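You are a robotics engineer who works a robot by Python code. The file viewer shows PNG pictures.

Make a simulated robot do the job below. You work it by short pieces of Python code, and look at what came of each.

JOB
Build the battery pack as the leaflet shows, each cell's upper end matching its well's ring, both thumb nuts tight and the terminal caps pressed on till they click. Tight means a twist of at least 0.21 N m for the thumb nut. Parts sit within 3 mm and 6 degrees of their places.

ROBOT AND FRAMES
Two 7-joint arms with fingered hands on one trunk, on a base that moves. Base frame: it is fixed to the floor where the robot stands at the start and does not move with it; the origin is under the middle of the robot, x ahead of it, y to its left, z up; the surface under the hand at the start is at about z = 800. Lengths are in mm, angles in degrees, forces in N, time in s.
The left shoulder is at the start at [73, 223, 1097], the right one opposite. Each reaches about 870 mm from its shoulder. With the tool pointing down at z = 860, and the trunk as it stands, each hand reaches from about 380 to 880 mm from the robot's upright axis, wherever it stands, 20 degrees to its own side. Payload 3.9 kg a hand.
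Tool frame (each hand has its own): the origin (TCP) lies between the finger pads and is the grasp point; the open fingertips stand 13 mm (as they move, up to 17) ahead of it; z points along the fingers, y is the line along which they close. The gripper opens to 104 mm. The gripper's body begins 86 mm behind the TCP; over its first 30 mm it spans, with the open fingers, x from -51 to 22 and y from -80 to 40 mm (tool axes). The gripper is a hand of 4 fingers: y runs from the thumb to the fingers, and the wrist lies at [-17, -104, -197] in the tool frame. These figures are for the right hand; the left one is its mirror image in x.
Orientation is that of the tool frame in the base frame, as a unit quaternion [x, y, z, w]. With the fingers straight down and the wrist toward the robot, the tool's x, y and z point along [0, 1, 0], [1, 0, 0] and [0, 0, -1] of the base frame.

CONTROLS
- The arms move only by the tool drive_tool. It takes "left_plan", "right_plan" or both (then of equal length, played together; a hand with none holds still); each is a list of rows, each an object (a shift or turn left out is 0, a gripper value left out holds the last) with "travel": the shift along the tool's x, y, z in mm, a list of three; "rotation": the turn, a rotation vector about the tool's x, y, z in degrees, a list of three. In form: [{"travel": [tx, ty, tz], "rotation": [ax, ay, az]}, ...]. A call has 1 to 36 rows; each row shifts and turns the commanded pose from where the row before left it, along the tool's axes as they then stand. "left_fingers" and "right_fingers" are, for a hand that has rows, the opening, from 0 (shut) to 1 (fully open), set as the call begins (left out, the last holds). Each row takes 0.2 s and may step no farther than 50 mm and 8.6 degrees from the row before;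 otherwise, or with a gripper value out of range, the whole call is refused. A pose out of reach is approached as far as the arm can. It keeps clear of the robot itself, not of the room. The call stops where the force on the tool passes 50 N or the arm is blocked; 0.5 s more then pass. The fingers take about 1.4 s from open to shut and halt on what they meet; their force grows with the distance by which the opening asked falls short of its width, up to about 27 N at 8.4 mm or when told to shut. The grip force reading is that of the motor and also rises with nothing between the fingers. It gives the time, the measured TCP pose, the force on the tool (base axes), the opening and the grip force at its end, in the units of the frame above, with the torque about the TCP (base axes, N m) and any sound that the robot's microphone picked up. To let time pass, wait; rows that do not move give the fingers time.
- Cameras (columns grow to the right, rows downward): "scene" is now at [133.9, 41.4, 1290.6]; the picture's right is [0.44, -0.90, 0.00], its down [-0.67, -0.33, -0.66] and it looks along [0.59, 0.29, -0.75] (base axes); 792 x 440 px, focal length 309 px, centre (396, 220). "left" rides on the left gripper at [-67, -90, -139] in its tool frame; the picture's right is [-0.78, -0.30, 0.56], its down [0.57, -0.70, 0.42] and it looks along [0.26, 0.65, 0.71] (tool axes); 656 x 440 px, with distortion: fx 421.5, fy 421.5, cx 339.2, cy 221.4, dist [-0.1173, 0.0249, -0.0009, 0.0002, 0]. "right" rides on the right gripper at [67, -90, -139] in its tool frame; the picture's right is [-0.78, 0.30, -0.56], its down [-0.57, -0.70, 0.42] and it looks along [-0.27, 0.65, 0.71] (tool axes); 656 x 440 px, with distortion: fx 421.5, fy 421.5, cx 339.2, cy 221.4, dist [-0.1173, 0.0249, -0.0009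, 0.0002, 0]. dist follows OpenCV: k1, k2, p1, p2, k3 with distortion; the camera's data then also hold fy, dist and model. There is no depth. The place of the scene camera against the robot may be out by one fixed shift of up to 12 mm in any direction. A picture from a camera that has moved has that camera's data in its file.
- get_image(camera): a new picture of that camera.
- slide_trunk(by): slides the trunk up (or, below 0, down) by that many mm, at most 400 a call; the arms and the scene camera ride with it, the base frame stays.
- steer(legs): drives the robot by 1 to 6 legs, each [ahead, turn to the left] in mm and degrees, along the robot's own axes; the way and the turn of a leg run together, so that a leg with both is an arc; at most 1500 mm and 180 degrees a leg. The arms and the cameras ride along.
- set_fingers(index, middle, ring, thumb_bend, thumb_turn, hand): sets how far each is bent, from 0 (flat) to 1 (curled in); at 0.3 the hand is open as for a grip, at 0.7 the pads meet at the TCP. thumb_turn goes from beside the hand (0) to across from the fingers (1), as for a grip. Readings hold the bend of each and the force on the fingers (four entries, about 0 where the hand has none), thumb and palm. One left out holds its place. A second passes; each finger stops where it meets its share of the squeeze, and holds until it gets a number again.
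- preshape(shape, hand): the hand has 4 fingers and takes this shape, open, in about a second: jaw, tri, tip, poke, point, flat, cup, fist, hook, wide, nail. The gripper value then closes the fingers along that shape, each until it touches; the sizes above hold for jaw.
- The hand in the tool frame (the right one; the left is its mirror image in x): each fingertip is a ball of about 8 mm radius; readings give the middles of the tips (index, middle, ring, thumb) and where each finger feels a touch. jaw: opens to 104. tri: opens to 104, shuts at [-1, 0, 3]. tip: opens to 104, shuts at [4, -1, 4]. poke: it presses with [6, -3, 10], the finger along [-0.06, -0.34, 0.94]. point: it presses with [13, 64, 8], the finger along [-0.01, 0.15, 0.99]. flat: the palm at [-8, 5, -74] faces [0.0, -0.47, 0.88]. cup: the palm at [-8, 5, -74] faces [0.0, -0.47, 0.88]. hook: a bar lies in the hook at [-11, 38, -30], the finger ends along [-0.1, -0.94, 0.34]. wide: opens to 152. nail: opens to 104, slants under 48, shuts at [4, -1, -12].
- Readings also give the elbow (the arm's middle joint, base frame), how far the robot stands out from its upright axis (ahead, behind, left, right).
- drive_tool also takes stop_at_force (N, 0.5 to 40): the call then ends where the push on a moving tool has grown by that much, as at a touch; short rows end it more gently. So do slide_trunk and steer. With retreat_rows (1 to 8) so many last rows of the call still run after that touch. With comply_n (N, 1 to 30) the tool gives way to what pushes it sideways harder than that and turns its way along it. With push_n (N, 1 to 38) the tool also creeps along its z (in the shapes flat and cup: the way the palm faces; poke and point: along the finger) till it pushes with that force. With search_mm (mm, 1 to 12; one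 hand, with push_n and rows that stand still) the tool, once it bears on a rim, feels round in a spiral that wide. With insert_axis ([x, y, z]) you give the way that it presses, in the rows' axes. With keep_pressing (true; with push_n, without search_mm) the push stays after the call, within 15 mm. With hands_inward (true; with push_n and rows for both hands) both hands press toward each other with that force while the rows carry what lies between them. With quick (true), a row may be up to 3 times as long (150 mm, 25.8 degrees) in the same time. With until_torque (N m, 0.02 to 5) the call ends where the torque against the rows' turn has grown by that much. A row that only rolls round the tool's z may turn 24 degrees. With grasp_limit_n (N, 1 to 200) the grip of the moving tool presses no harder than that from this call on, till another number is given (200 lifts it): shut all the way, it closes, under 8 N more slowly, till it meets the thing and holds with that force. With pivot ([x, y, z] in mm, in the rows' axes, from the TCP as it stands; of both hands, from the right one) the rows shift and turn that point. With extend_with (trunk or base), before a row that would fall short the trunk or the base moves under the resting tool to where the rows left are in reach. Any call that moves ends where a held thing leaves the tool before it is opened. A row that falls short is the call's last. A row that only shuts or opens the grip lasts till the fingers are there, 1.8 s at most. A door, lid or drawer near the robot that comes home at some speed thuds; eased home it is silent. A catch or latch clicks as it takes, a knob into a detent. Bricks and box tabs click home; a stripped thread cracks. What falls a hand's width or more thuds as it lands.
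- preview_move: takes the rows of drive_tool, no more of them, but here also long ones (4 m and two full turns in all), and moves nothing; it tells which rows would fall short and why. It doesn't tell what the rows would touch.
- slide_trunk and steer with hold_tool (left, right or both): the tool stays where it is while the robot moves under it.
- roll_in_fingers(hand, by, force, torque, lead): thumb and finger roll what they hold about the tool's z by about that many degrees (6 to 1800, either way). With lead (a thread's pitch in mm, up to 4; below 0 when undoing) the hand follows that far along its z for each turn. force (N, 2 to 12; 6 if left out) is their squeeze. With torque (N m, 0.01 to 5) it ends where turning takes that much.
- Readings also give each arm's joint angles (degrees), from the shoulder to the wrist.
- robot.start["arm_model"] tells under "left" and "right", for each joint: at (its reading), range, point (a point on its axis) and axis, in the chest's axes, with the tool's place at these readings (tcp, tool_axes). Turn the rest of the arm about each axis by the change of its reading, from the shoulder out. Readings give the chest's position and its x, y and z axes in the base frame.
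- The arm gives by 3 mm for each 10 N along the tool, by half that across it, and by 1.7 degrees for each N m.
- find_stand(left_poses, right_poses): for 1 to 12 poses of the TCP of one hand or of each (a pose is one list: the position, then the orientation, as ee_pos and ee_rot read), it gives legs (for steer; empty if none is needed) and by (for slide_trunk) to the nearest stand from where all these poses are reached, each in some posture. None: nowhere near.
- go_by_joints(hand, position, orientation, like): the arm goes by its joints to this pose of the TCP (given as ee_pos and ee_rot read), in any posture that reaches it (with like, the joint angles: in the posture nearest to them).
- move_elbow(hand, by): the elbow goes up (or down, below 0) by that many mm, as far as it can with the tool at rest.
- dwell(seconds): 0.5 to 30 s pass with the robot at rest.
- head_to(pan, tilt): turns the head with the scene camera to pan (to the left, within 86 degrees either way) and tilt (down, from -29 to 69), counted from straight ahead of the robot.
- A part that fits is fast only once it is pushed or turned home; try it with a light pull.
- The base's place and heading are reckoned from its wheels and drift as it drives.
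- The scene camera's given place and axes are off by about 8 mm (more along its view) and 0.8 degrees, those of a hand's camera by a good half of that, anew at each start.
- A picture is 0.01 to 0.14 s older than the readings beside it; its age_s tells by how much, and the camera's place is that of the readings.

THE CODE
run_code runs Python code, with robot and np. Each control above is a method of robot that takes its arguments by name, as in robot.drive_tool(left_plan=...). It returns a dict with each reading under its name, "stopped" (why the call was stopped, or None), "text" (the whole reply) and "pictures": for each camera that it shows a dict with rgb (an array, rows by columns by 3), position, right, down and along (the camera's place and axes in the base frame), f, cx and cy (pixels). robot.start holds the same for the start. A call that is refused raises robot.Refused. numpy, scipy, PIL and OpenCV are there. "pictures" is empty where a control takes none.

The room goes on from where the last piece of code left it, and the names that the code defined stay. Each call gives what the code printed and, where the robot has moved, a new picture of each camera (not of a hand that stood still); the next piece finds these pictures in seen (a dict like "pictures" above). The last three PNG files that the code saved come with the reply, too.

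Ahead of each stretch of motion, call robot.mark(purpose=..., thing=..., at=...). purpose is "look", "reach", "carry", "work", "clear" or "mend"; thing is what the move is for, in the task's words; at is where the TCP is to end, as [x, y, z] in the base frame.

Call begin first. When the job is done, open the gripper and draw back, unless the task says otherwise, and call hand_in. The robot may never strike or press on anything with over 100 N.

Request:
begin()

```text
The code runs in /workdir/runs/start0.
t: 0.0
left_ee_pos: [399.1, 411.6, 1078.9]
left_ee_rot: [0.707, 0.708, 0.0, -0.001]
left_force: [-0.5, -0.3, 0.8]
left_ft_torque: [-0.01, 0.0, 0.02]
left_gripper_width: 103.6
left_gripper_force: 0.0
left_shape: jaw
left_bend: [0.3, 0.3, 0.3, 0.3, 0.98]
left_finger forces: [0.0, 0.1, 0.1, 0.0, 0.0, 0.0]
left_fingertips: [[-11.9, 59.4, 3.4], [10.9, 60.6, 4.0], [35.3, 60.2, 0.2], [-0.4, -60.2, 1.8]]
left_joint angles: [7.9, 59.5, 42.5, 135.3, 75.4, -115.1, 25.5]
left_elbow: [121.9, 479.1, 973.8]
right_ee_pos: [526.3, 72.0, 1140.5]
right_ee_rot: [0.707, 0.707, 0.0, 0.0]
right_force: [0.3, 0.3, 0.0]
right_ft_torque: [0.0, 0.0, -0.02]
right_gripper_width: 103.7
right_gripper_force: 0.1
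right_shape: jaw
right_bend: [0.3, 0.3, 0.3, 0.3, 0.98]
right_finger forces: [0.0, 0.0, 0.1, 0.0, 0.1, 0.0]
right_fingertips: [[12.3, 58.9, 2.9], [-10.9, 60.2, 4.1], [-35.0, 59.5, 0.4], [-0.2, -59.5, 0.9]]
right_joint angles: [109.3, 39.9, -62.7, 83.0, -102.4, 95.4, -114.8]
right_elbow: [344.4, -264.5, 1245.6]
trunk travel left (down, up): [-550.0, 390.0]
robot x, y, heading: [-2.7, -1.1, 0.0]
stands out: [603.0, 235.0, 557.0, 337.0]
chest position: [0.3, 0.3, 1097.2]
chest axes: [[1.0, 0.0, -0.0002], [0.0, 1.0, -0.0002], [0.0002, 0.0002, 1.0]]
head pan, tilt: [26.2, 48.5]
at 0 s; pictures: scene, right, left
```

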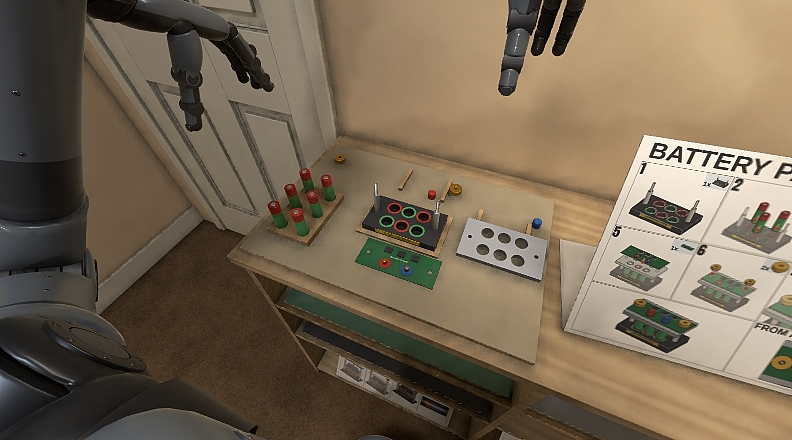

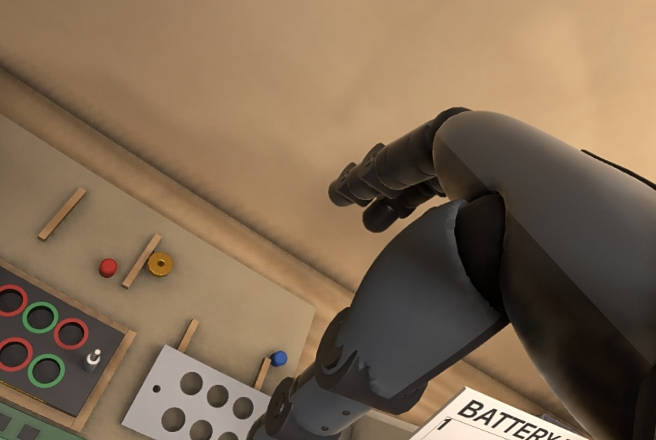

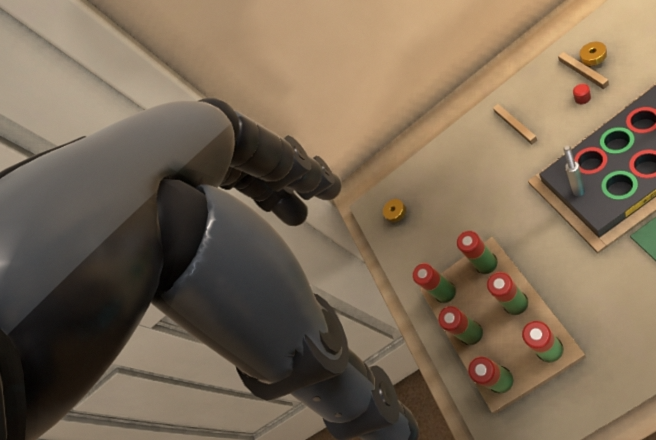

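```python
from PIL import Image
import cv2, json, time
print(robot.start.keys())
print({k:(v if k!='rgb' else v.shape) for k,v in robot.start['pictures']['scene'].items()})
print({k:(v if k!='rgb' else v.shape) for k,v in robot.start['pictures']['left'].items()})
print(robot.start['arm_model'])
P0=robot.start['pictures']
def up(img,box,s,name):
    x0,y0,x1,y1=box
    im=Image.fromarray(img[y0:y1,x0:x1]).resize(((x1-x0)*s,(y1-y0)*s),Image.LANCZOS); im.save(name)
up(P0['scene']['rgb'],(240,130,570,320),4,'s0.png')
robot.mark(purpose="look",thing="leaflet",at=[526,72,1140])
r=robot.head_to(pan=-15,tilt=35)
print(r['text'])
g=robot.get_image(camera='scene')
PL=g['pictures']['scene']
Image.fromarray(PL['rgb']).save('leaf.png')
```

```text
dict_keys(['stopped', 'text', 't', 'left_ee_pos', 'left_ee_rot', 'left_force', 'left_ft_torque', 'left_gripper_width', 'left_gripper_force', 'left_shape', 'left_bend', 'left_finger forces', 'left_fingertips', 'left_joint angles', 'left_elbow', 'right_ee_pos', 'right_ee_rot', 'right_force', 'right_ft_torque', 'right_gripper_width', 'right_gripper_force', 'right_shape', 'right_bend', 'right_finger forces', 'right_fingertips', 'right_joint angles', 'right_elbow', 'trunk travel left (down, up)', 'robot x, y, heading', 'stands out', 'chest position', 'chest axes', 'head pan, tilt', 'pictures', 'arm_model'])
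{'position': array([ 133.9,   41.4, 1290.6]), 'right': array([ 4.413e-01, -8.974e-01,  1.000e-04]), 'down': array([-0.672 , -0.3305, -0.6627]), 'along': array([ 0.5947,  0.2924, -0.7489]), 'f': 308.7, 'cx': 396.0, 'cy': 220.0, 'age_s': 0.037, 'rgb': (440, 792, 3)}
{'position': array([ 310.6,  345. , 1217.9]), 'right': array([-0.2975, -0.7759, -0.5564]), 'down': array([-0.701 ,  0.5732, -0.4244]), 'along': array([ 0.6482,  0.2637, -0.7143]), 'f': 421.5, 'cx': 339.2, 'cy': 221.4, 'fy': 421.5, 'dist': array([-0.1173,  0.0249, -0.0009,  0.0002,  0.    ]), 'model': 'radial', 'age_s': 0.023, 'rgb': (440, 656, 3)}
{'left': {'at': [7.87, 59.46, 42.49, 135.28, 75.44, -115.08, 25.45], 'range': [[-66.0, 170.0], [-23.0, 147.0], [-147.0, 147.0], [2.0, 144.0], [-164.0, 164.0], [-115.0, 115.0], [-172.0, 172.0]], 'point': [[69.8, 153.4, 0.1], [72.6, 222.8, 0.3], [81.4, 297.4, -43.2], [121.9, 480.7, -124.6], [181.5, 462.9, -30.2], [294.9, 428.2, 178.2], [328.0, 428.2, 134.3]], 'axis': [[0.0, -0.9553, -0.2957], [0.9906, -0.0405, 0.131], [-0.1014, -0.8593, 0.5013], [0.7371, -0.4033, -0.5422], [-0.398, 0.3893, -0.8307], [-0.3432, -0.9029, -0.2587], [-0.6019, 0.0, 0.7986]], 'slides': [False, False, False, False, False, False, False], 'tcp': [399.4, 411.5, -18.3], 'tool_axes': [[0.0, 1.0, 0.0], [1.0, 0.0, 0.0001], [0.0001, 0.0, -1.0]]}, 'right': {'at': [109.27, 39.86, -62.69, 83.03, -102.41, 95.41, -114.77], 'range': [[-66.0, 170.0], [-23.0, 147.0], [-147.0, 147.0], [2.0, 144.0], [-164.0, 164.0], [-115.0, 115.0], [-172.0, 172.0]], 'point': [[69.8, -153.7, 0.1], [89.2, -215.1, 26.2], [164.8, -239.3, 61.3], [346.2, -267.5, 151.6], [401.5, -180.5, 198.1], [420.9, 54.7, 240.2], [454.0, 54.7, 196.3]], 'axis': [[0.0, -0.9554, 0.2954], [0.3301, -0.2788, -0.9018], [0.871, -0.2783, 0.4049], [-0.4603,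 -0.1739, 0.8706], [0.2763, 0.9039, 0.3266], [-0.725, 0.4191, -0.5465], [0.602, 0.0002, -0.7985]], 'slides': [False, False, False, False, False, False, False], 'tcp': [525.4, 71.6, 43.7], 'tool_axes': [[0.0, 1.0, 0.0002], [1.0, 0.0, 0.0002], [0.0002, 0.0002, -1.0]]}}
t: 1.5
left_ee_pos: [399.1, 411.6, 1078.9]
left_ee_rot: [0.707, 0.708, 0.0, -0.001]
left_force: [0.0, 0.1, 0.3]
left_ft_torque: [0.01, -0.04, -0.01]
left_gripper_width: 103.6
left_gripper_force: 0.1
left_shape: jaw
left_bend: [0.3, 0.3, 0.3, 0.3, 0.98]
left_finger forces: [0.0, 0.0, 0.0, 0.0, 0.0, 0.0]
left_fingertips: [[-11.9, 59.4, 3.4], [10.9, 60.6, 4.0], [35.3, 60.2, 0.2], [-0.4, -60.2, 1.8]]
left_joint angles: [7.9, 59.5, 42.5, 135.3, 75.4, -115.1, 25.5]
left_elbow: [121.9, 479.1, 973.8]
right_ee_pos: [526.3, 72.0, 1140.5]
right_ee_rot: [0.707, 0.707, 0.0, 0.0]
right_force: [0.2, 0.1, -0.2]
right_ft_torque: [0.02, 0.01, 0.0]
right_gripper_width: 103.7
right_gripper_force: 0.1
right_shape: jaw
right_bend: [0.3, 0.3, 0.3, 0.3, 0.98]
right_finger forces: [0.1, 0.0, 0.0, 0.0, 0.0, 0.0]
right_fingertips: [[12.3, 58.9, 2.9], [-10.9, 60.2, 4.1], [-35.0, 59.5, 0.4], [-0.2, -59.5, 0.9]]
right_joint angles: [109.3, 39.9, -62.7, 83.0, -102.4, 95.4, -114.8]
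right_elbow: [344.4, -264.5, 1245.6]
trunk travel left (down, up): [-550.0, 390.0]
robot x, y, heading: [-2.7, -1.1, 0.0]
stands out: [603.0, 235.0, 557.0, 337.0]
chest position: [0.3, 0.3, 1097.2]
chest axes: [[1.0, 0.0, -0.0001], [0.0, 1.0, -0.0001], [0.0001, 0.0001, 1.0]]
head pan, tilt: [-15.1, 35.0]
at 1 s; pictures: scene, s0.png, leaf.png
```

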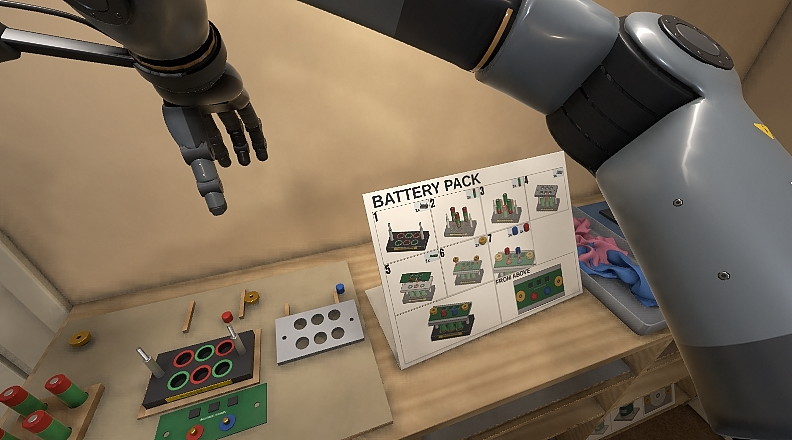

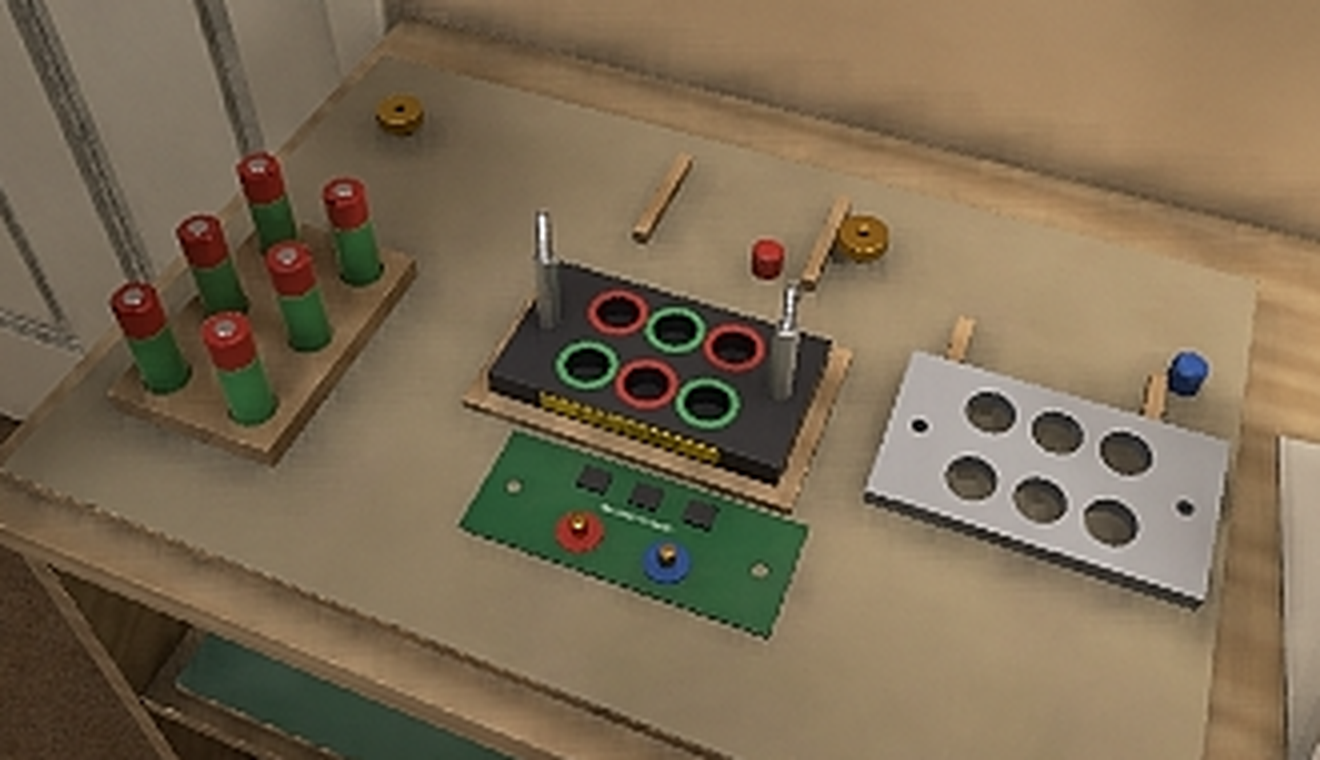

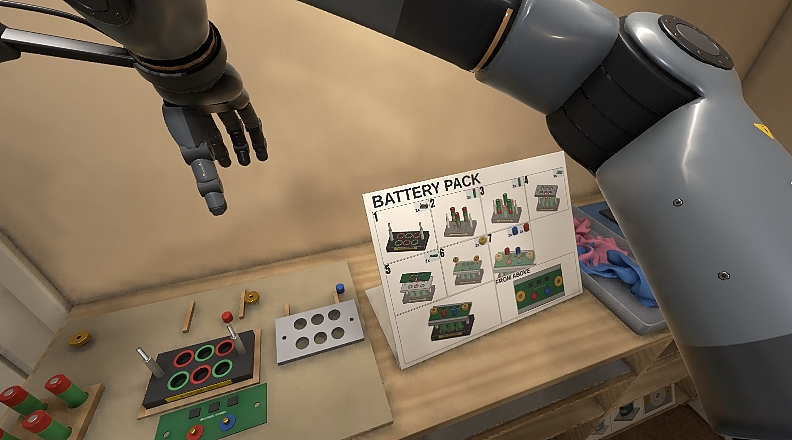

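```python
up(PL['rgb'],(355,145,595,375),5,'l1.png')
up(P0['scene']['rgb'],(555,125,792,400),5,'l0.png')
```

```text
at 1 s; pictures: l1.png, l0.png
```

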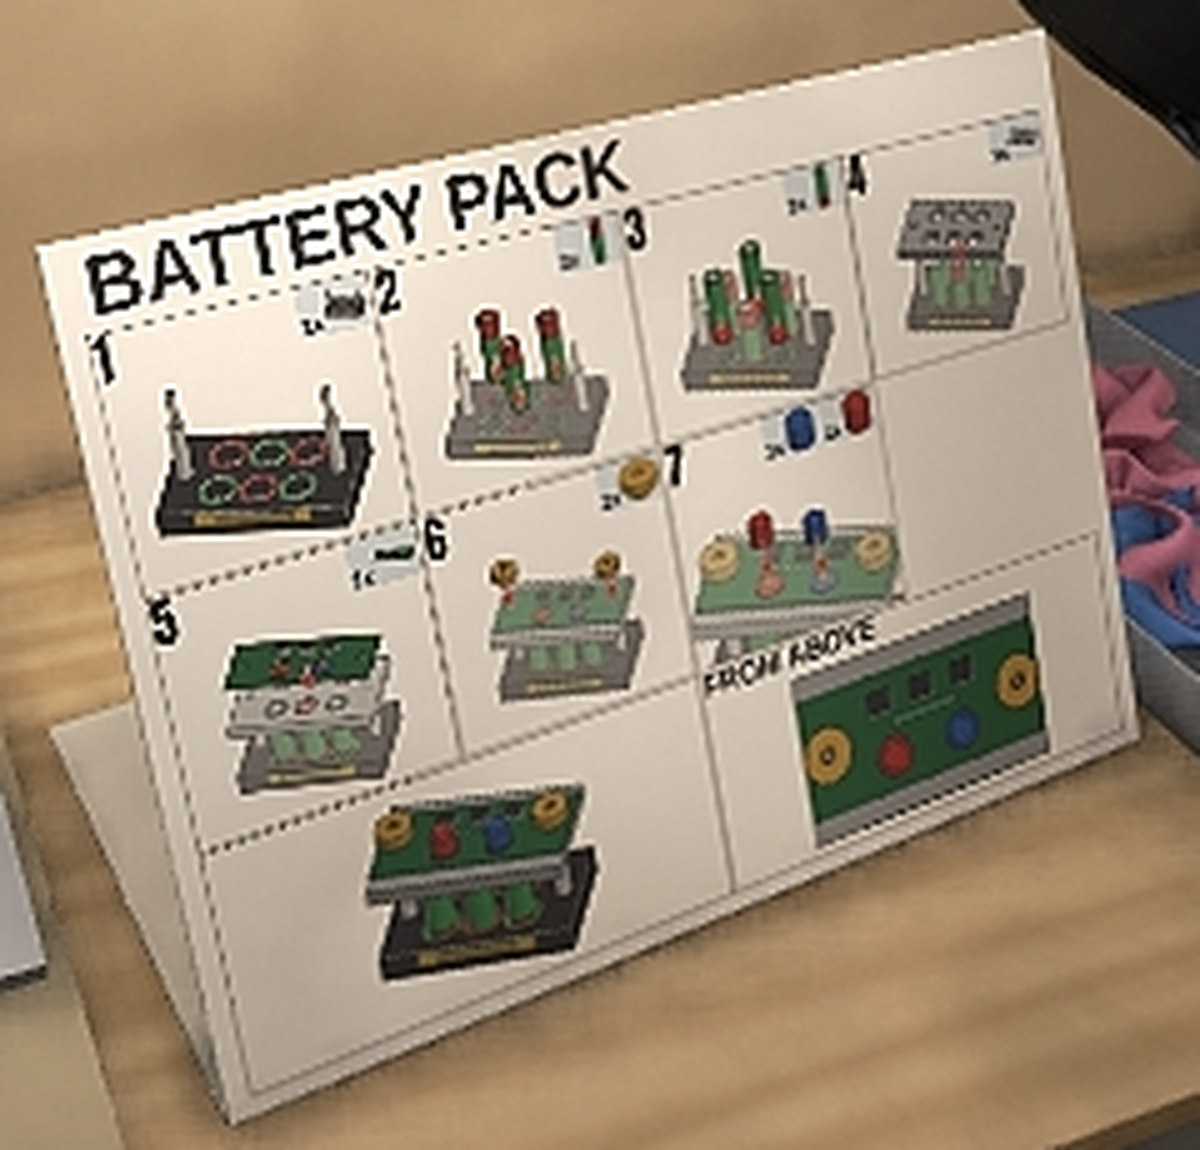

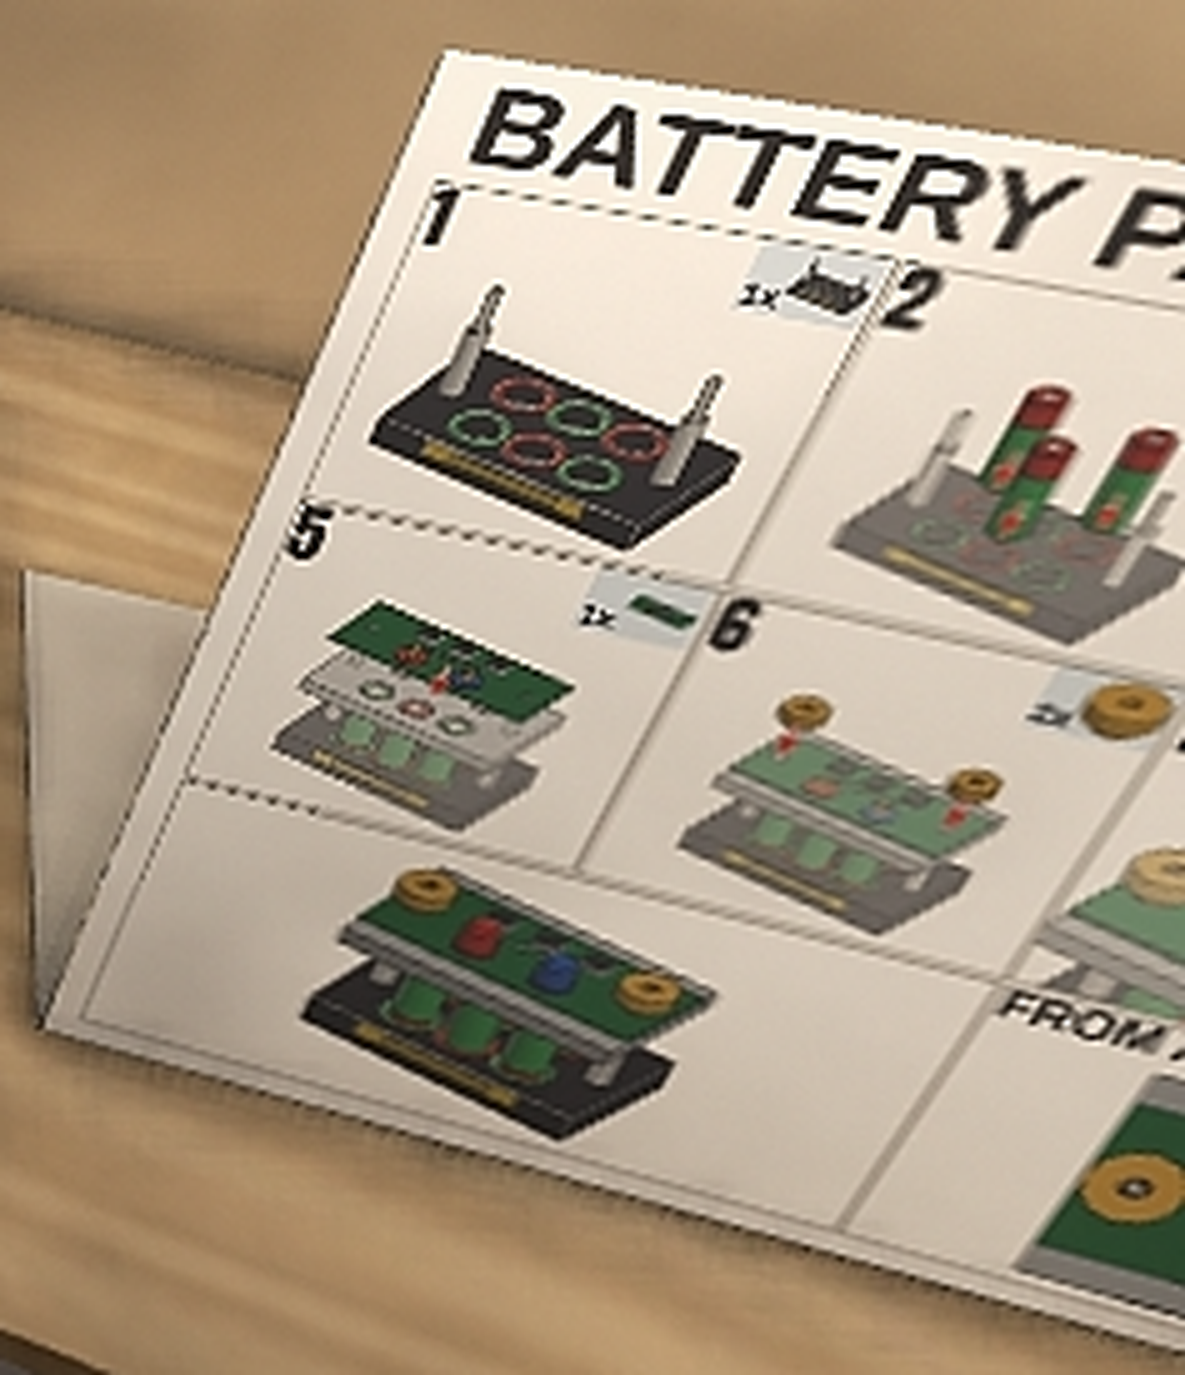

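```python
from scipy.spatial.transform import Rotation as Rot
from scipy.optimize import least_squares
np.set_printoptions(precision=2,suppress=True,linewidth=150)
def camR(c): return np.array([c['right'],c['down'],c['along']],float)
def Kd(c):
    return np.array([[c['f'],0,c['cx']],[0,c.get('fy',c['f']),c['cy']],[0,0,1.]]), np.array(c.get('dist',np.zeros(5)),float)
def proj(c,P):
    P=np.atleast_2d(np.array(P,float)); q=(P-np.array(c['position']))@camR(c).T
    K,d=Kd(c); x=q[:,0]/q[:,2]; y=q[:,1]/q[:,2]; r2=x*x+y*y
    k=1+d[0]*r2+d[1]*r2*r2
    xd=x*k+2*d[2]*x*y+d[3]*(r2+2*x*x); yd=y*k+d[2]*(r2+2*y*y)+2*d[3]*x*y
    return np.c_[K[0,0]*xd+K[0,2],K[1,1]*yd+K[1,2]]
def ray(c,uv):
    K,d=Kd(c); p=cv2.undistortPointsIter(np.array([[uv]],float),K,d,None,None,(3,50,1e-9))[0,0]
    v=camR(c).T@np.array([p[0],p[1],1.]); return v/np.linalg.norm(v)
def onz(c,uv,z):
    v=ray(c,uv); o=np.array(c['position']); return o+v*(z-o[2])/v[2]
def tri(obs):
    A=np.zeros((3,3)); b=np.zeros(3)
    for c,uv in obs:
        v=ray(c,uv); M=np.eye(3)-np.outer(v,v); A+=M; b+=M@np.array(c['position'])
    p=np.linalg.solve(A,b)
    return p,[np.round(proj(c,p)[0]-uv,1) for c,uv in obs]
from PIL import ImageDraw
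def zoom(c,box,s,name,pts=None,grid=20,gamma=1.0):
    img=c['rgb'] if isinstance(c,dict) else c
    x0,y0,x1,y1=[int(b) for b in box]
    x0=max(x0,0);y0=max(y0,0);x1=min(x1,img.shape[1]);y1=min(y1,img.shape[0])
    a=img[y0:y1,x0:x1]
    if gamma!=1: a=(255*(a/255.)**gamma).astype(np.uint8)
    im=Image.fromarray(a).resize(((x1-x0)*s,(y1-y0)*s),Image.BICUBIC)
    d=ImageDraw.Draw(im)
    if grid:
        for x in range((x0//grid+1)*grid,x1,grid):
            d.line([((x-x0+.5)*s,0),((x-x0+.5)*s,8)],fill=(255,255,0)); d.text(((x-x0+.5)*s+2,8),str(x),fill=(255,255,0))
        for y in range((y0//grid+1)*grid,y1,grid):
            d.line([(0,(y-y0+.5)*s),(8,(y-y0+.5)*s)],fill=(255,255,0)); d.text((10,(y-y0+.5)*s-5),str(y),fill=(255,255,0))
    if pts is not None:
        for u,v in pts:
            X=(u-x0+.5)*s;Y=(v-y0+.5)*s
            d.ellipse([X-1.5,Y-1.5,X+1.5,Y+1.5],fill=(0,255,255))
    im.save(name)
zoom(P0['left'],(360,20,656,440),3,'a.png')
zoom(P0['right'],(0,170,320,440),4,'b.png')
zoom(P0['scene'],(340,160,560,300),6,'c.png')
```

```text
at 1 s; pictures: a.png, b.png, c.png
```

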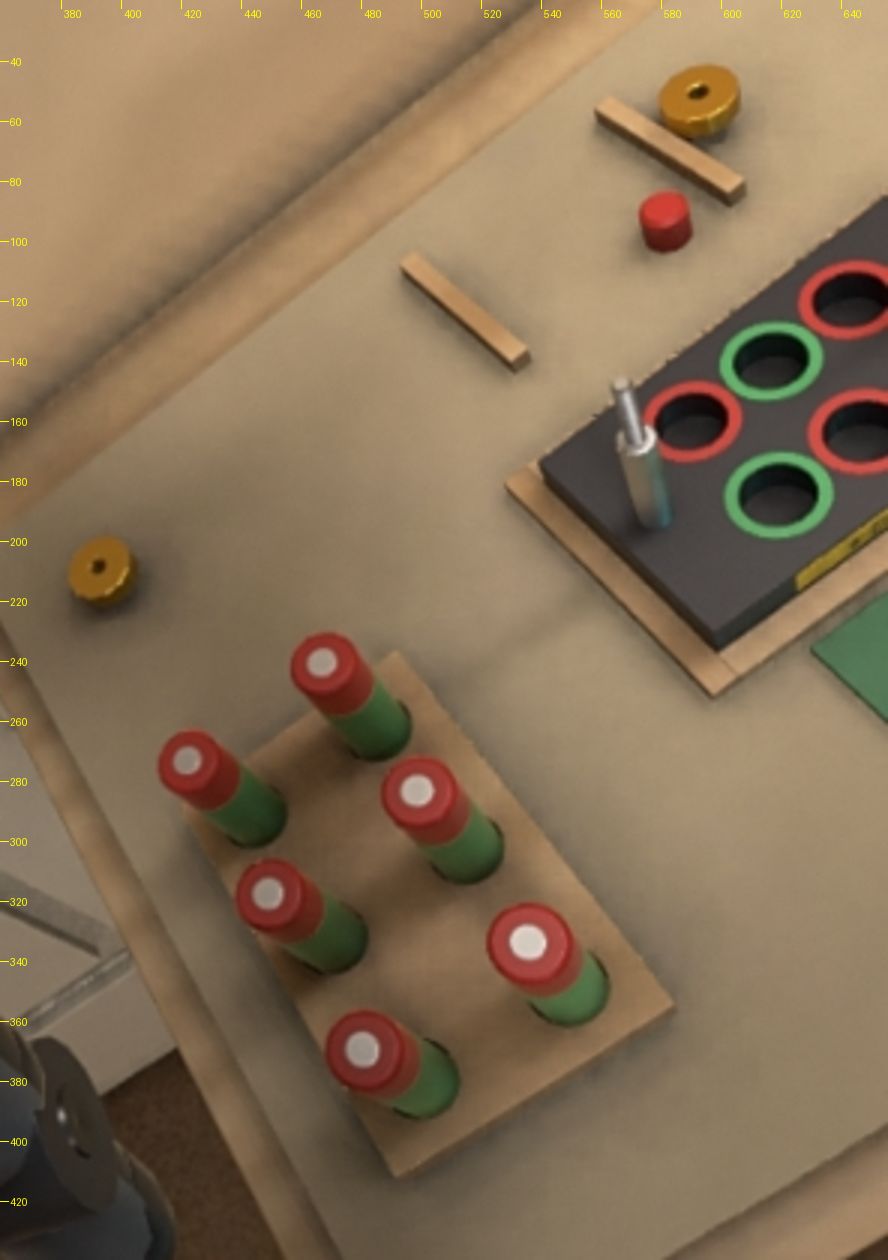

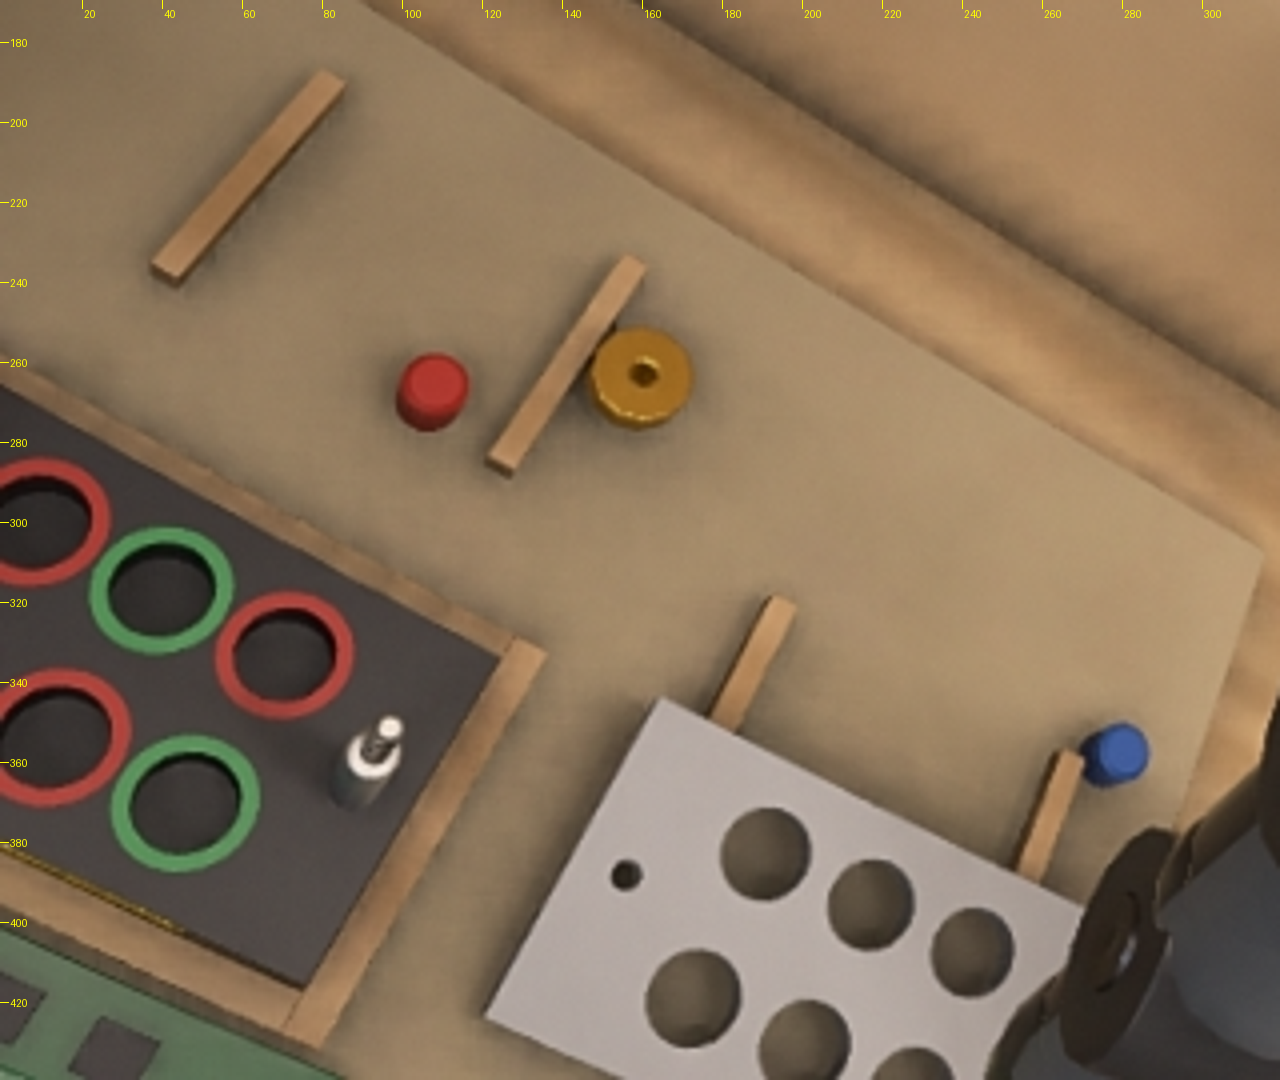

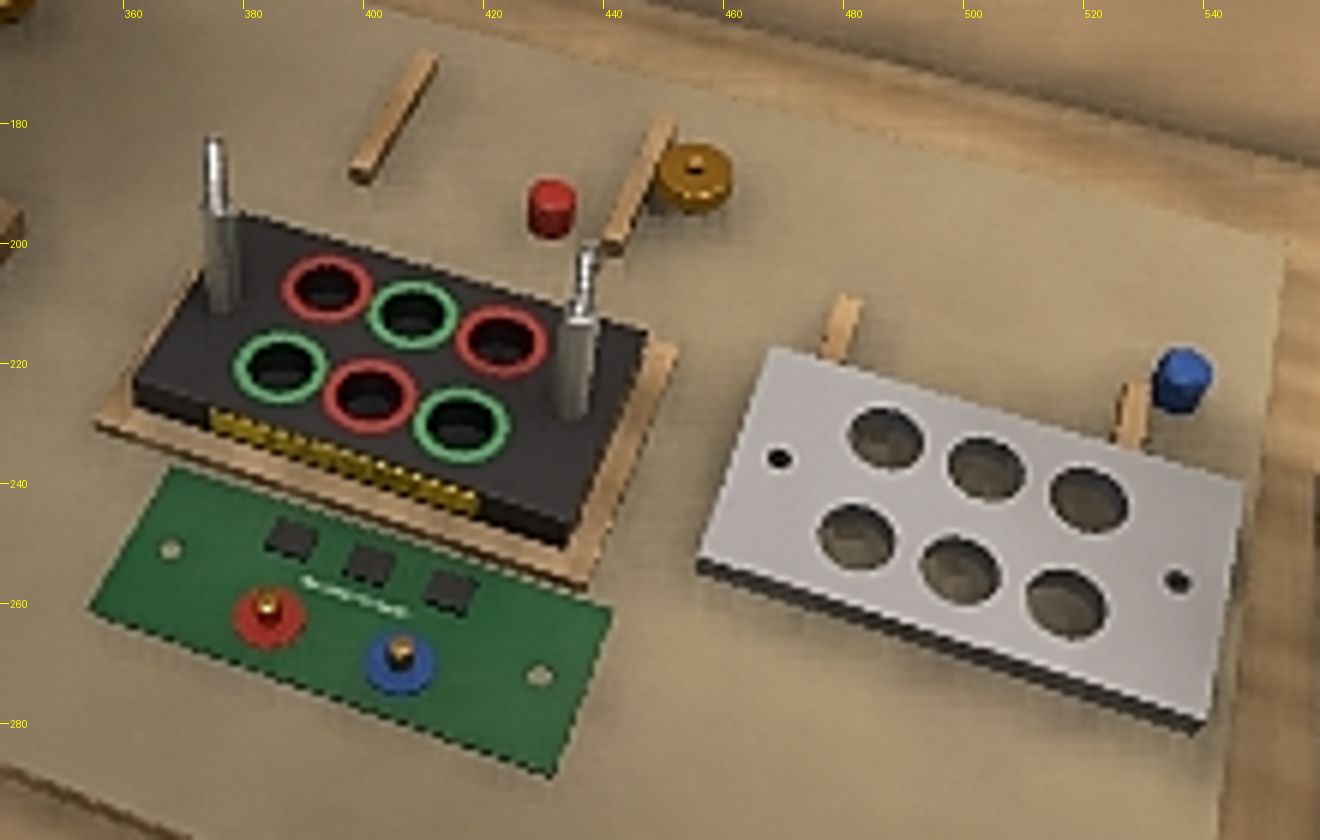

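```python
S,L,R=P0['scene'],P0['left'],P0['right']
def zl(x,y): return (360+x/3-.5,20+y/3-.5)
def zr(x,y): return (0+x/4-.5,170+y/4-.5)
def zs(x,y): return (340+x/6-.5,160+y/6-.5)
def z0(x,y): return (240+x/4-.5,130+y/4-.5)
pts={
 'ringBL':[(L,zl(692,421)),(S,zs(327,289))],
 'ringBM':[(L,zl(771,361)),(S,zs(413,315)),(R,zr(161,590))],
 'ringBR':[(S,zs(501,341)),(R,zr(285,654))],
 'ringFL':[(L,zl(779,494)),(S,zs(281,368))],
 'ringFR':[(S,zs(461,425)),(R,zr(186,802))],
 'nutR':[(L,zl(699,92)),(S,zs(696,166)),(R,zr(644,373))],
 'nutL':[(L,zl(99,567)),(S,z0(400,109))],
 'capR':[(L,zl(665,209)),(S,zs(552,194)),(R,zr(435,384))],
 'capB':[(S,zs(1185,367)),(R,zr(1122,750))],
 'studL':[(L,zl(622,384)),(S,zs(214,141))],
 'studR':[(S,zs(589,251)),(R,zr(390,727))],
 'shR':[(S,zs(581,320)),(R,zr(374,754))],
 'shL':[(S,zs(219,212)),(L,zl(636,438))],
 'plBL':[(S,zs(771,347)),(R,zr(661,697))],
 'plFL':[(S,zs(697,556)),(R,zr(485,1015))],
 'plhL':[(S,zs(779,458)),(R,zr(626,875))],
 'plh1':[(S,zs(886,438)),(R,zr(766,853))],
 'plh3':[(S,zs(1089,499)),(R,zr(972,952))],
 'plh4':[(S,zs(856,537)),(R,zr(693,998))],
 'pcbBL':[(S,zs(171,465)),(L,zl(811,648))],
 'chip3':[(S,zs(451,590)),(R,zr(113,1052))],
 'c1':[(L,zl(322,662)),(S,z0(345,189))],
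 'c2':[(L,zl(417,791)),(S,z0(290,254))],
 'c3':[(L,zl(528,942)),(S,z0(226,326))],
 'c4':[(L,zl(187,760)),(S,z0(258,164))],
 'c5':[(L,zl(268,893)),(S,z0(199,226))],
 'c6':[(L,zl(362,1049)),(S,z0(133,296))],
 'matBR':[(S,zs(1288,243)),(R,zr(1262,546))],
 'stickLnear':[(L,zl(520,357)),(R,zr(167,270)),(S,zs(361,170))],
}
for k,o in pts.items():
    p,e=tri(o); print(k,p,e)
print()
for k,o in pts.items():
    if len(o)==3:
        oo=[x for x in o if x[0] is not S]; p,e=tri(oo); print(k,p,e)
```

```text
ringBL [518.86 232.52 846.63] [array([1.4, 3.9]), array([ 1.2, -1.5])]
ringBM [523.62 203.12 843.67] [array([-0.9,  3.5]), array([ 1.2, -1.6]), array([0.1, 2.4])]
ringBR [529.17 175.51 833.9 ] [array([0.1, 0. ]), array([-0.2, -0. ])]
ringFL [482.75 230.54 845.12] [array([1.6, 4.8]), array([ 1.5, -1.7])]
ringFR [491.94 173.57 831.5 ] [array([0.1, 0. ]), array([-0.2, -0. ])]
nutR [631.77 143.93 843.01] [array([-1. ,  1.1]), array([ 0.1, -0.7]), array([0.7, 1.9])]
nutL [603.2  415.35 854.35] [array([1.2, 3.5]), array([ 1. , -1.4])]
capR [598.86 184.52 841.33] [array([-1.1,  1.8]), array([ 0.7, -1.1]), array([0. , 2.2])]
capB [620.09 -28.4  829.56] [array([-1.7,  0.3]), array([2.7, 0.3])]
studL [498.06 259.85 918.44] [array([1.8, 4.9]), array([ 1.3, -1.8])]
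studR [512.64 145.36 904.38] [array([0.1, 0. ]), array([-0.3, -0. ])]
shR [512.42 145.07 874.91] [array([-0.,  0.]), array([0.1, 0. ])]
shL [499.11 259.64 888.84] [array([ 1.6, -2.1]), array([2. , 5.6])]
plBL [565.69  95.05 833.98] [array([-0.5,  0. ]), array([0.9, 0.2])]
plFL [484.37  90.65 820.27] [array([-0.4, -0. ]), array([0.8, 0.1])]
plhL [525.51  79.17 829.01] [array([-0.6,  0. ]), array([1.2, 0.2])]
plh1 [545.92  51.19 831.64] [array([-0.9,  0. ]), array([1.7, 0.3])]
plh3 [549.53 -10.99 830.99] [array([-1.5,  0.2]), array([2.6, 0.3])]
plh4 [508.65  49.07 825.43] [array([-0.9,  0. ]), array([1.7, 0.2])]
pcbBL [445.21 250.34 826.98] [array([ 1.9, -1.9]), array([1.7, 5.8])]
chip3 [443.51 155.41 813.59] [array([-0.3, -0. ]), array([0.6, 0.1])]
c1 [490.14 364.8  900.05] [array([1.5, 5.6]), array([ 1.7, -1.8])]
c2 [443.97 363.25 896.73] [array([1.5, 6.8]), array([ 2.2, -1.9])]
c3 [396.17 361.57 894.72] [array([1.5, 8.9]), array([ 3. , -2.1])]
c4 [485.61 411.71 902.5 ] [array([1.5, 6.6]), array([ 2.1, -2. ])]
c5 [439.78 410.69 899.23] [array([1.3, 8.1]), array([ 2.7, -2.1])]
c6 [393.11 410.01 894.93] [array([ 1.1, 10.1]), array([ 3.6, -2.2])]
matBR [713.04 -52.79 814.43] [array([-2.3,  0.5]), array([3.4, 0.3])]
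stickLnear [588.64 253.06 833.86] [array([-1. ,  2.2]), array([-0.9,  2.1]), array([ 1.2, -1.2])]

ringBM [523.26 203.   850.12] [array([-1. , -0.3]), array([-0.,  1.])]
nutR [630.22 144.79 846.85] [array([-1.2, -0.4]), array([-0. ,  1.3])]
capR [597.97 184.61 845.65] [array([-1.2, -0.4]), array([-0. ,  1.3])]
stickLnear [588.55 252.06 837.77] [array([-1. , -0.4]), array([-0. ,  1.2])]
at 1 s; pictures: none, as the robot has not moved
```

```python
zoom(S,(60,0,420,340),3,'a.png',gamma=0.7)
for n,uv,z in [('base1',(105,310),0),('base2',(200,217),0),('door1',(210,228),0),('door2',(235,236),0),('deskFL',(228,257),820),('deskBL',(340,135),820),('deskF',(520,382),820),('deskB',(600,197),820),('matFL',(240,249),820),('matFR',(535,362),820)]:
    print(n,onz(S,uv,z))
print([m for m in dir(robot) if not m.startswith('_')])
```

```text
base1 [ 110.32 1468.69    0.  ]
base2 [ 691.91 1545.56    0.  ]
door1 [ 658.46 1430.39    0.  ]
door2 [ 677.15 1266.1     0.  ]
deskFL [289.55 462.45 820.  ]
deskBL [715.19 495.18 820.  ]
deskF [313.84 -62.24 820.  ]
deskB [ 763.91 -144.3   820.  ]
matFL [312.9 456.1 820. ]
matFR [350.19 -76.38 820.  ]
['Refused', 'start']
at 1 s; pictures: a.png
```

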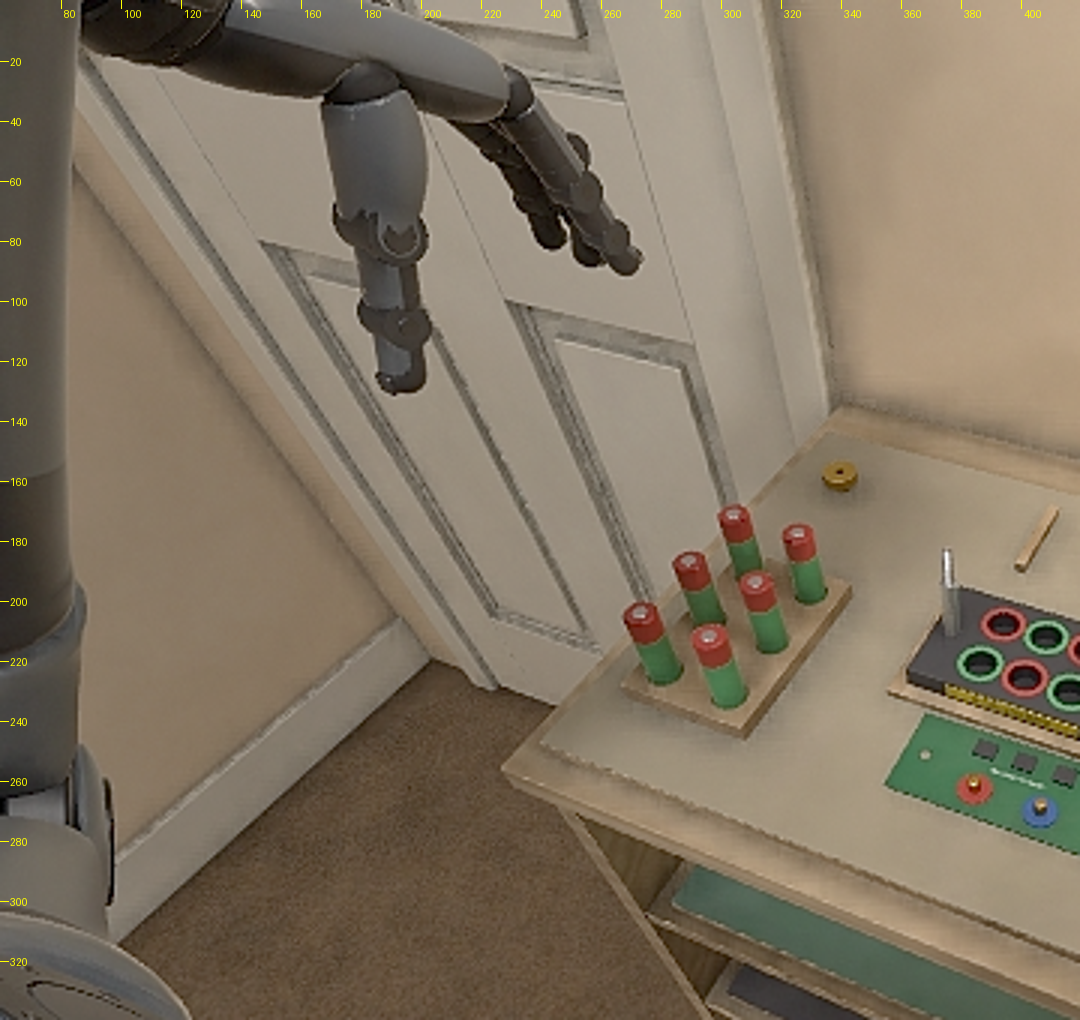

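```python
from scipy.ndimage import map_coordinates, gaussian_filter
def rays(c,uv):
    K,d=Kd(c); p=cv2.undistortPointsIter(np.array(uv,float).reshape(-1,1,2),K,d,None,None,(3,50,1e-9))[:,0]
    v=np.c_[p,np.ones(len(p))]@camR(c); return v/np.linalg.norm(v,axis=1)[:,None]
def onplane(c,uv,p0,n):
    v=rays(c,uv); o=np.array(c['position'],float); t=((np.array(p0)-o)@n)/(v@n); return o+v*t[:,None]
def basis(n):
    n=np.array(n,float); n/=np.linalg.norm(n); a=np.array([1.,0,0]) if abs(n[0])<.9 else np.array([0,1.,0])
    e1=a-n*(a@n); e1/=np.linalg.norm(e1); return e1,np.cross(n,e1),n
def chan(c,kind):
    a=c['rgb'].astype(float); r,g,b=a[...,0],a[...,1],a[...,2]
    return {'r':r,'g':g,'b':b,'l':(r+g+b)/3,'rg':r-g,'gr':g-r,'rb':r-b,'br':b-r,'gb':g-b,'red':(r-g)/(r+g+20)*200,'yel':(r-b)/(r+b+20)*200,'grn':(g-r)/(r+g+20)*200}[kind]
def snap(img,uv,nrm,w,sign):
    ts=np.arange(-w,w+.01,.25)
    X=uv[:,0,None]+nrm[:,0,None]*ts; Y=uv[:,1,None]+nrm[:,1,None]*ts
    pr=map_coordinates(img,[Y,X],order=1,mode='nearest')
    from scipy.ndimage import gaussian_filter1d
    g=gaussian_filter1d(pr,2.5,axis=1,order=1,mode='nearest')*4
    g=np.abs(g) if sign==0 else g*sign
    i=np.clip(g.argmax(1),1,len(ts)-2); k=np.arange(len(uv))
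    a,b,cc=g[k,i-1],g[k,i],g[k,i+1]; off=np.clip(.5*(a-cc)/(a-2*b+cc-1e-9),-1,1)
    t=ts[i]+off*.25
    ok=(np.abs(t)<w-.3)&(X.min(1)>0)&(X.max(1)<img.shape[1]-1)&(Y.min(1)>0)&(Y.max(1)<img.shape[0]-1)
    return uv+nrm*t[:,None],b,ok
def fitcirc(c,C,rad,kind,sign,n=(0,0,1),w=2.5,N=48,arc=(0,360),it=3,fixr=False,ming=3):
    """sign: change of the channel going outward. returns centre on plane, radius, rms, edge px"""
    img=chan(c,kind); e1,e2,n=basis(n); C=np.array(C,float)
    for _ in range(it):
        th=np.radians(np.linspace(arc[0],arc[1],N,endpoint=False)); d=np.outer(np.cos(th),e1)+np.outer(np.sin(th),e2)
        uv=proj(c,C+rad*d); tg=proj(c,C+rad*(np.outer(np.cos(th+.01),e1)+np.outer(np.sin(th+.01),e2)))-uv
        nr=np.c_[tg[:,1],-tg[:,0]]; nr/=np.linalg.norm(nr,axis=1)[:,None]
        nr*=np.sign(((uv-proj(c,C))*nr).sum(1))[:,None]
        e,s,ok=snap(img,uv,nr,w,sign)
        if ok.sum()<8: return None
        ok&=s>max(ming,.35*np.median(s[ok]))
        if ok.sum()<8: return None
        Q=onplane(c,e[ok],C,n)-C; q=np.c_[Q@e1,Q@e2]
        f=lambda p:np.linalg.norm(q-p[:2],axis=1)-(rad if fixr else p[2])
        so=least_squares(f,[0,0,rad],loss='cauchy',f_scale=.3)
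        C=C+so.x[0]*e1+so.x[1]*e2; rad=rad if fixr else so.x[2]; res=f(so.x)
    return dict(C=C,r=rad,rms=np.median(np.abs(res)),n=int((np.abs(res)<.6).sum()),e=e[ok],uv=proj(c,C)[0])
ringcol={'BL':'r','BM':'g','BR':'r','FL':'g','FM':'r','FR':'g'}
init={'S':{'BL':zs(327,289),'BM':zs(413,315),'BR':zs(501,341),'FL':zs(281,368),'FM':zs(370,397),'FR':zs(461,425)},
      'L':{'BL':zl(692,421),'BM':zl(771,361),'BR':zl(853,299),'FL':zl(779,494),'FM':zl(863,431)},
      'R':{'BL':zr(38,521),'BM':zr(161,590),'BR':zr(285,654),'FM':zr(53,737),'FR':zr(186,802)}}
cams0={'S':S,'L':L,'R':R}
for cn,dd in init.items():
    for k,uv in dd.items():
        c=cams0[cn]; C=onz(c,uv,840)
        a=fitcirc(c,C,10.5,ringcol[k],+1,w=2); b=fitcirc(c,C,14,ringcol[k],-1,w=2)
        print(cn,k,a['C'],round(a['r'],2),round(a['rms'],2),a['n'],'|',b['C'],round(b['r'],2),round(b['rms'],2),b['n'])
# arm model
AM=robot.start['arm_model']
def fk(hand,q,full=False):
    m=AM[hand]; Rm=np.eye(3); t=np.zeros(3); ps=[]; ax=[]
    for i in range(7):
        a=np.array(m['axis'][i]); a=a/np.linalg.norm(a); p=np.array(m['point'][i])
        ps.append(Rm@p+t); ax.append(Rm@a)
        Ri=Rot.from_rotvec(a*np.radians(q[i]-m['at'][i])).as_matrix()
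        t=Rm@(p-Ri@p)+t; Rm=Rm@Ri
    P=Rm@np.array(m['tcp'])+t; T=Rm@np.array(m['tool_axes']).T
    return (P,T,np.array(ps),np.array(ax)) if full else (P,T)
print(fk('left',AM['left']['at']))
```

```text
S BL [520.06 235.53 840.  ] 10.49 0.12 48 | [520.2  235.62 840.  ] 15.5 0.26 42
S BM [521.93 204.75 840.  ] 10.71 0.12 48 | [521.99 204.78 840.  ] 15.3 0.29 40
S BR [523.72 173.64 840.  ] 10.54 0.15 48 | [524.03 173.73 840.  ] 15.43 0.32 40
S FL [481.77 233.3  840.  ] 10.71 0.1 48 | [481.83 233.37 840.  ] 15.22 0.2 46
S FM [483.55 202.32 840.  ] 10.6 0.13 48 | [483.82 202.36 840.  ] 15.43 0.22 40
S FR [485.42 171.26 840.  ] 10.81 0.11 48 | [485.55 171.3  840.  ] 15.2 0.17 45
L BL [526.9  229.02 840.  ] 10.68 0.08 48 | [527.02 228.96 840.  ] 14.65 0.08 40
L BM [528.32 198.71 840.  ] 10.76 0.06 48 | [528.44 198.67 840.  ] 14.57 0.08 48
L BR [529.83 168.41 840.  ] 10.66 0.04 38 | [529.85 168.2  840.  ] 14.7 0.07 34
L FL [489.71 227.24 840.  ] 10.81 0.04 48 | [489.77 227.15 840.  ] 14.55 0.05 48
L FM [491.17 197.01 840.  ] 10.72 0.04 32 | [491.27 196.76 840.  ] 14.59 0.04 30
R BL [524.67 235.08 840.  ] 10.84 0.03 33 | [524.72 235.24 840.  ] 14.55 0.05 31
R BM [526.29 204.87 840.  ] 10.89 0.05 48 | [526.34 204.88 840.  ] 14.47 0.05 48
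R BR [527.85 174.66 840.  ] 10.87 0.06 48 | [527.93 174.68 840.  ] 14.48 0.05 48
R FM [489.18 202.81 840.  ] 10.9 0.05 38 | [489.24 202.88 840.  ] 14.49 0.04 35
R FR [490.76 172.59 840.  ] 10.95 0.05 48 | [490.87 172.63 840.  ] 14.48 0.05 48
(array([399.4, 411.5, -18.3]), array([[ 0.,  1.,  0.],
       [ 1.,  0.,  0.],
       [ 0.,  0., -1.]]))
at 1 s; pictures: none, as the robot has not moved
```

```python
ST={k:v for k,v in robot.start.items() if k not in('pictures','arm_model')}
def upd(r):
    for k,v in r.items():
        if k not in('pictures','text'): ST[k]=v
    return r
upd(r)
def pose(h): return np.array(ST[h+'_ee_pos'],float),Rot.from_quat(ST[h+'_ee_rot'])
DOWN=Rot.from_matrix(np.array([[0,1,0],[1,0,0],[0,0,-1.]]).T)
def ori(yaw=0,rx=0,ry=0): # base-frame turns applied to tool-down
    return Rot.from_euler('z',yaw,degrees=True)*Rot.from_euler('y',ry,degrees=True)*Rot.from_euler('x',rx,degrees=True)*DOWN
def rows_from(p0,R0,ps):
    out=[]
    for p,Rr in ps:
        out.append({'travel':[float(x) for x in R0.inv().apply(np.array(p)-p0)],'rotation':[float(x) for x in np.degrees((R0.inv()*Rr).as_rotvec())]}); p0,R0=np.array(p,float),Rr
    return out
def short(r,hs=('left','right')):
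    print('t',r.get('t'),'stopped:',r.get('stopped'))
    for h in hs:
        if h+'_ee_pos' not in r: continue
        e=(Rot.from_quat(r[h+'_ee_rot'])*DOWN.inv()).as_euler('xyz',degrees=True)
        print(' ',h,r[h+'_ee_pos'],'rot',e,'F',r[h+'_force'],'T',r[h+'_ft_torque'],'w',r[h+'_gripper_width'],'gf',r[h+'_gripper_force'])
        print('    tips',r[h+'_fingertips'],'ff',r[h+'_finger forces'],'q',r[h+'_joint angles'],'elbow',r[h+'_elbow'])
    known=('t:','left_','right_','trunk travel','robot x','stands out','chest ','head pan')
    for ln in r['text'].split('\n'):
        if not ln.startswith(known) or 'touch' in ln: print('  |',ln)
    print('  chest',r.get('chest position'))
def prev(h,ps):
    p0,R0=pose(h); r=robot.preview_move(**{h+'_plan':rows_from(p0,R0,ps)}); print(r['text']); return r
x=prev('left',[([497,360,960],ori()),([497,360,890],ori()),([497,360,960],ori()),([527,173,970],ori()),([527,173,885],ori()),([490,203,885],ori()),([400,360,960],ori()),([400,360,890],ori()),([400,360,960],ori()),([450,200,1020],ori(rx=-90))])
print(x.keys())
x=prev('right',[([450,100,1020],ori(rx=90)),([450,150,1020],ori(rx=90)),([500,200,980],ori()),([490,233,885],ori()),([500,200,980],ori()),([525,20,900],ori()),([525,20,830],ori())])
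```

```text
left hand would fall short: row 7, 8, 9, 10 (row 7: joint 4, 6 at its end (1 is at the shoulder); short by 102.0 mm and 0.0 degrees; another posture of the arm reaches the last pose; with extend_with the robot looks for a place from which the rows are in reach)
left fingertips at the last pose, as now bent (base frame): [[509.0, 197.0, 1032.0], [510.0, 196.0, 1009.0], [510.0, 200.0, 985.0], [390.0, 199.0, 1020.0]]
dict_keys(['stopped', 'text', 'left hand would fall short', 'left fingertips at the last pose, as now bent (base frame)', 'pictures'])
every row is in reach
right fingertips at the last pose, as now bent (base frame): [[583.0, 32.0, 827.0], [584.0, 9.0, 826.0], [583.0, -15.0, 830.0], [464.0, 20.0, 829.0]]
at 1 s; pictures: scene
```

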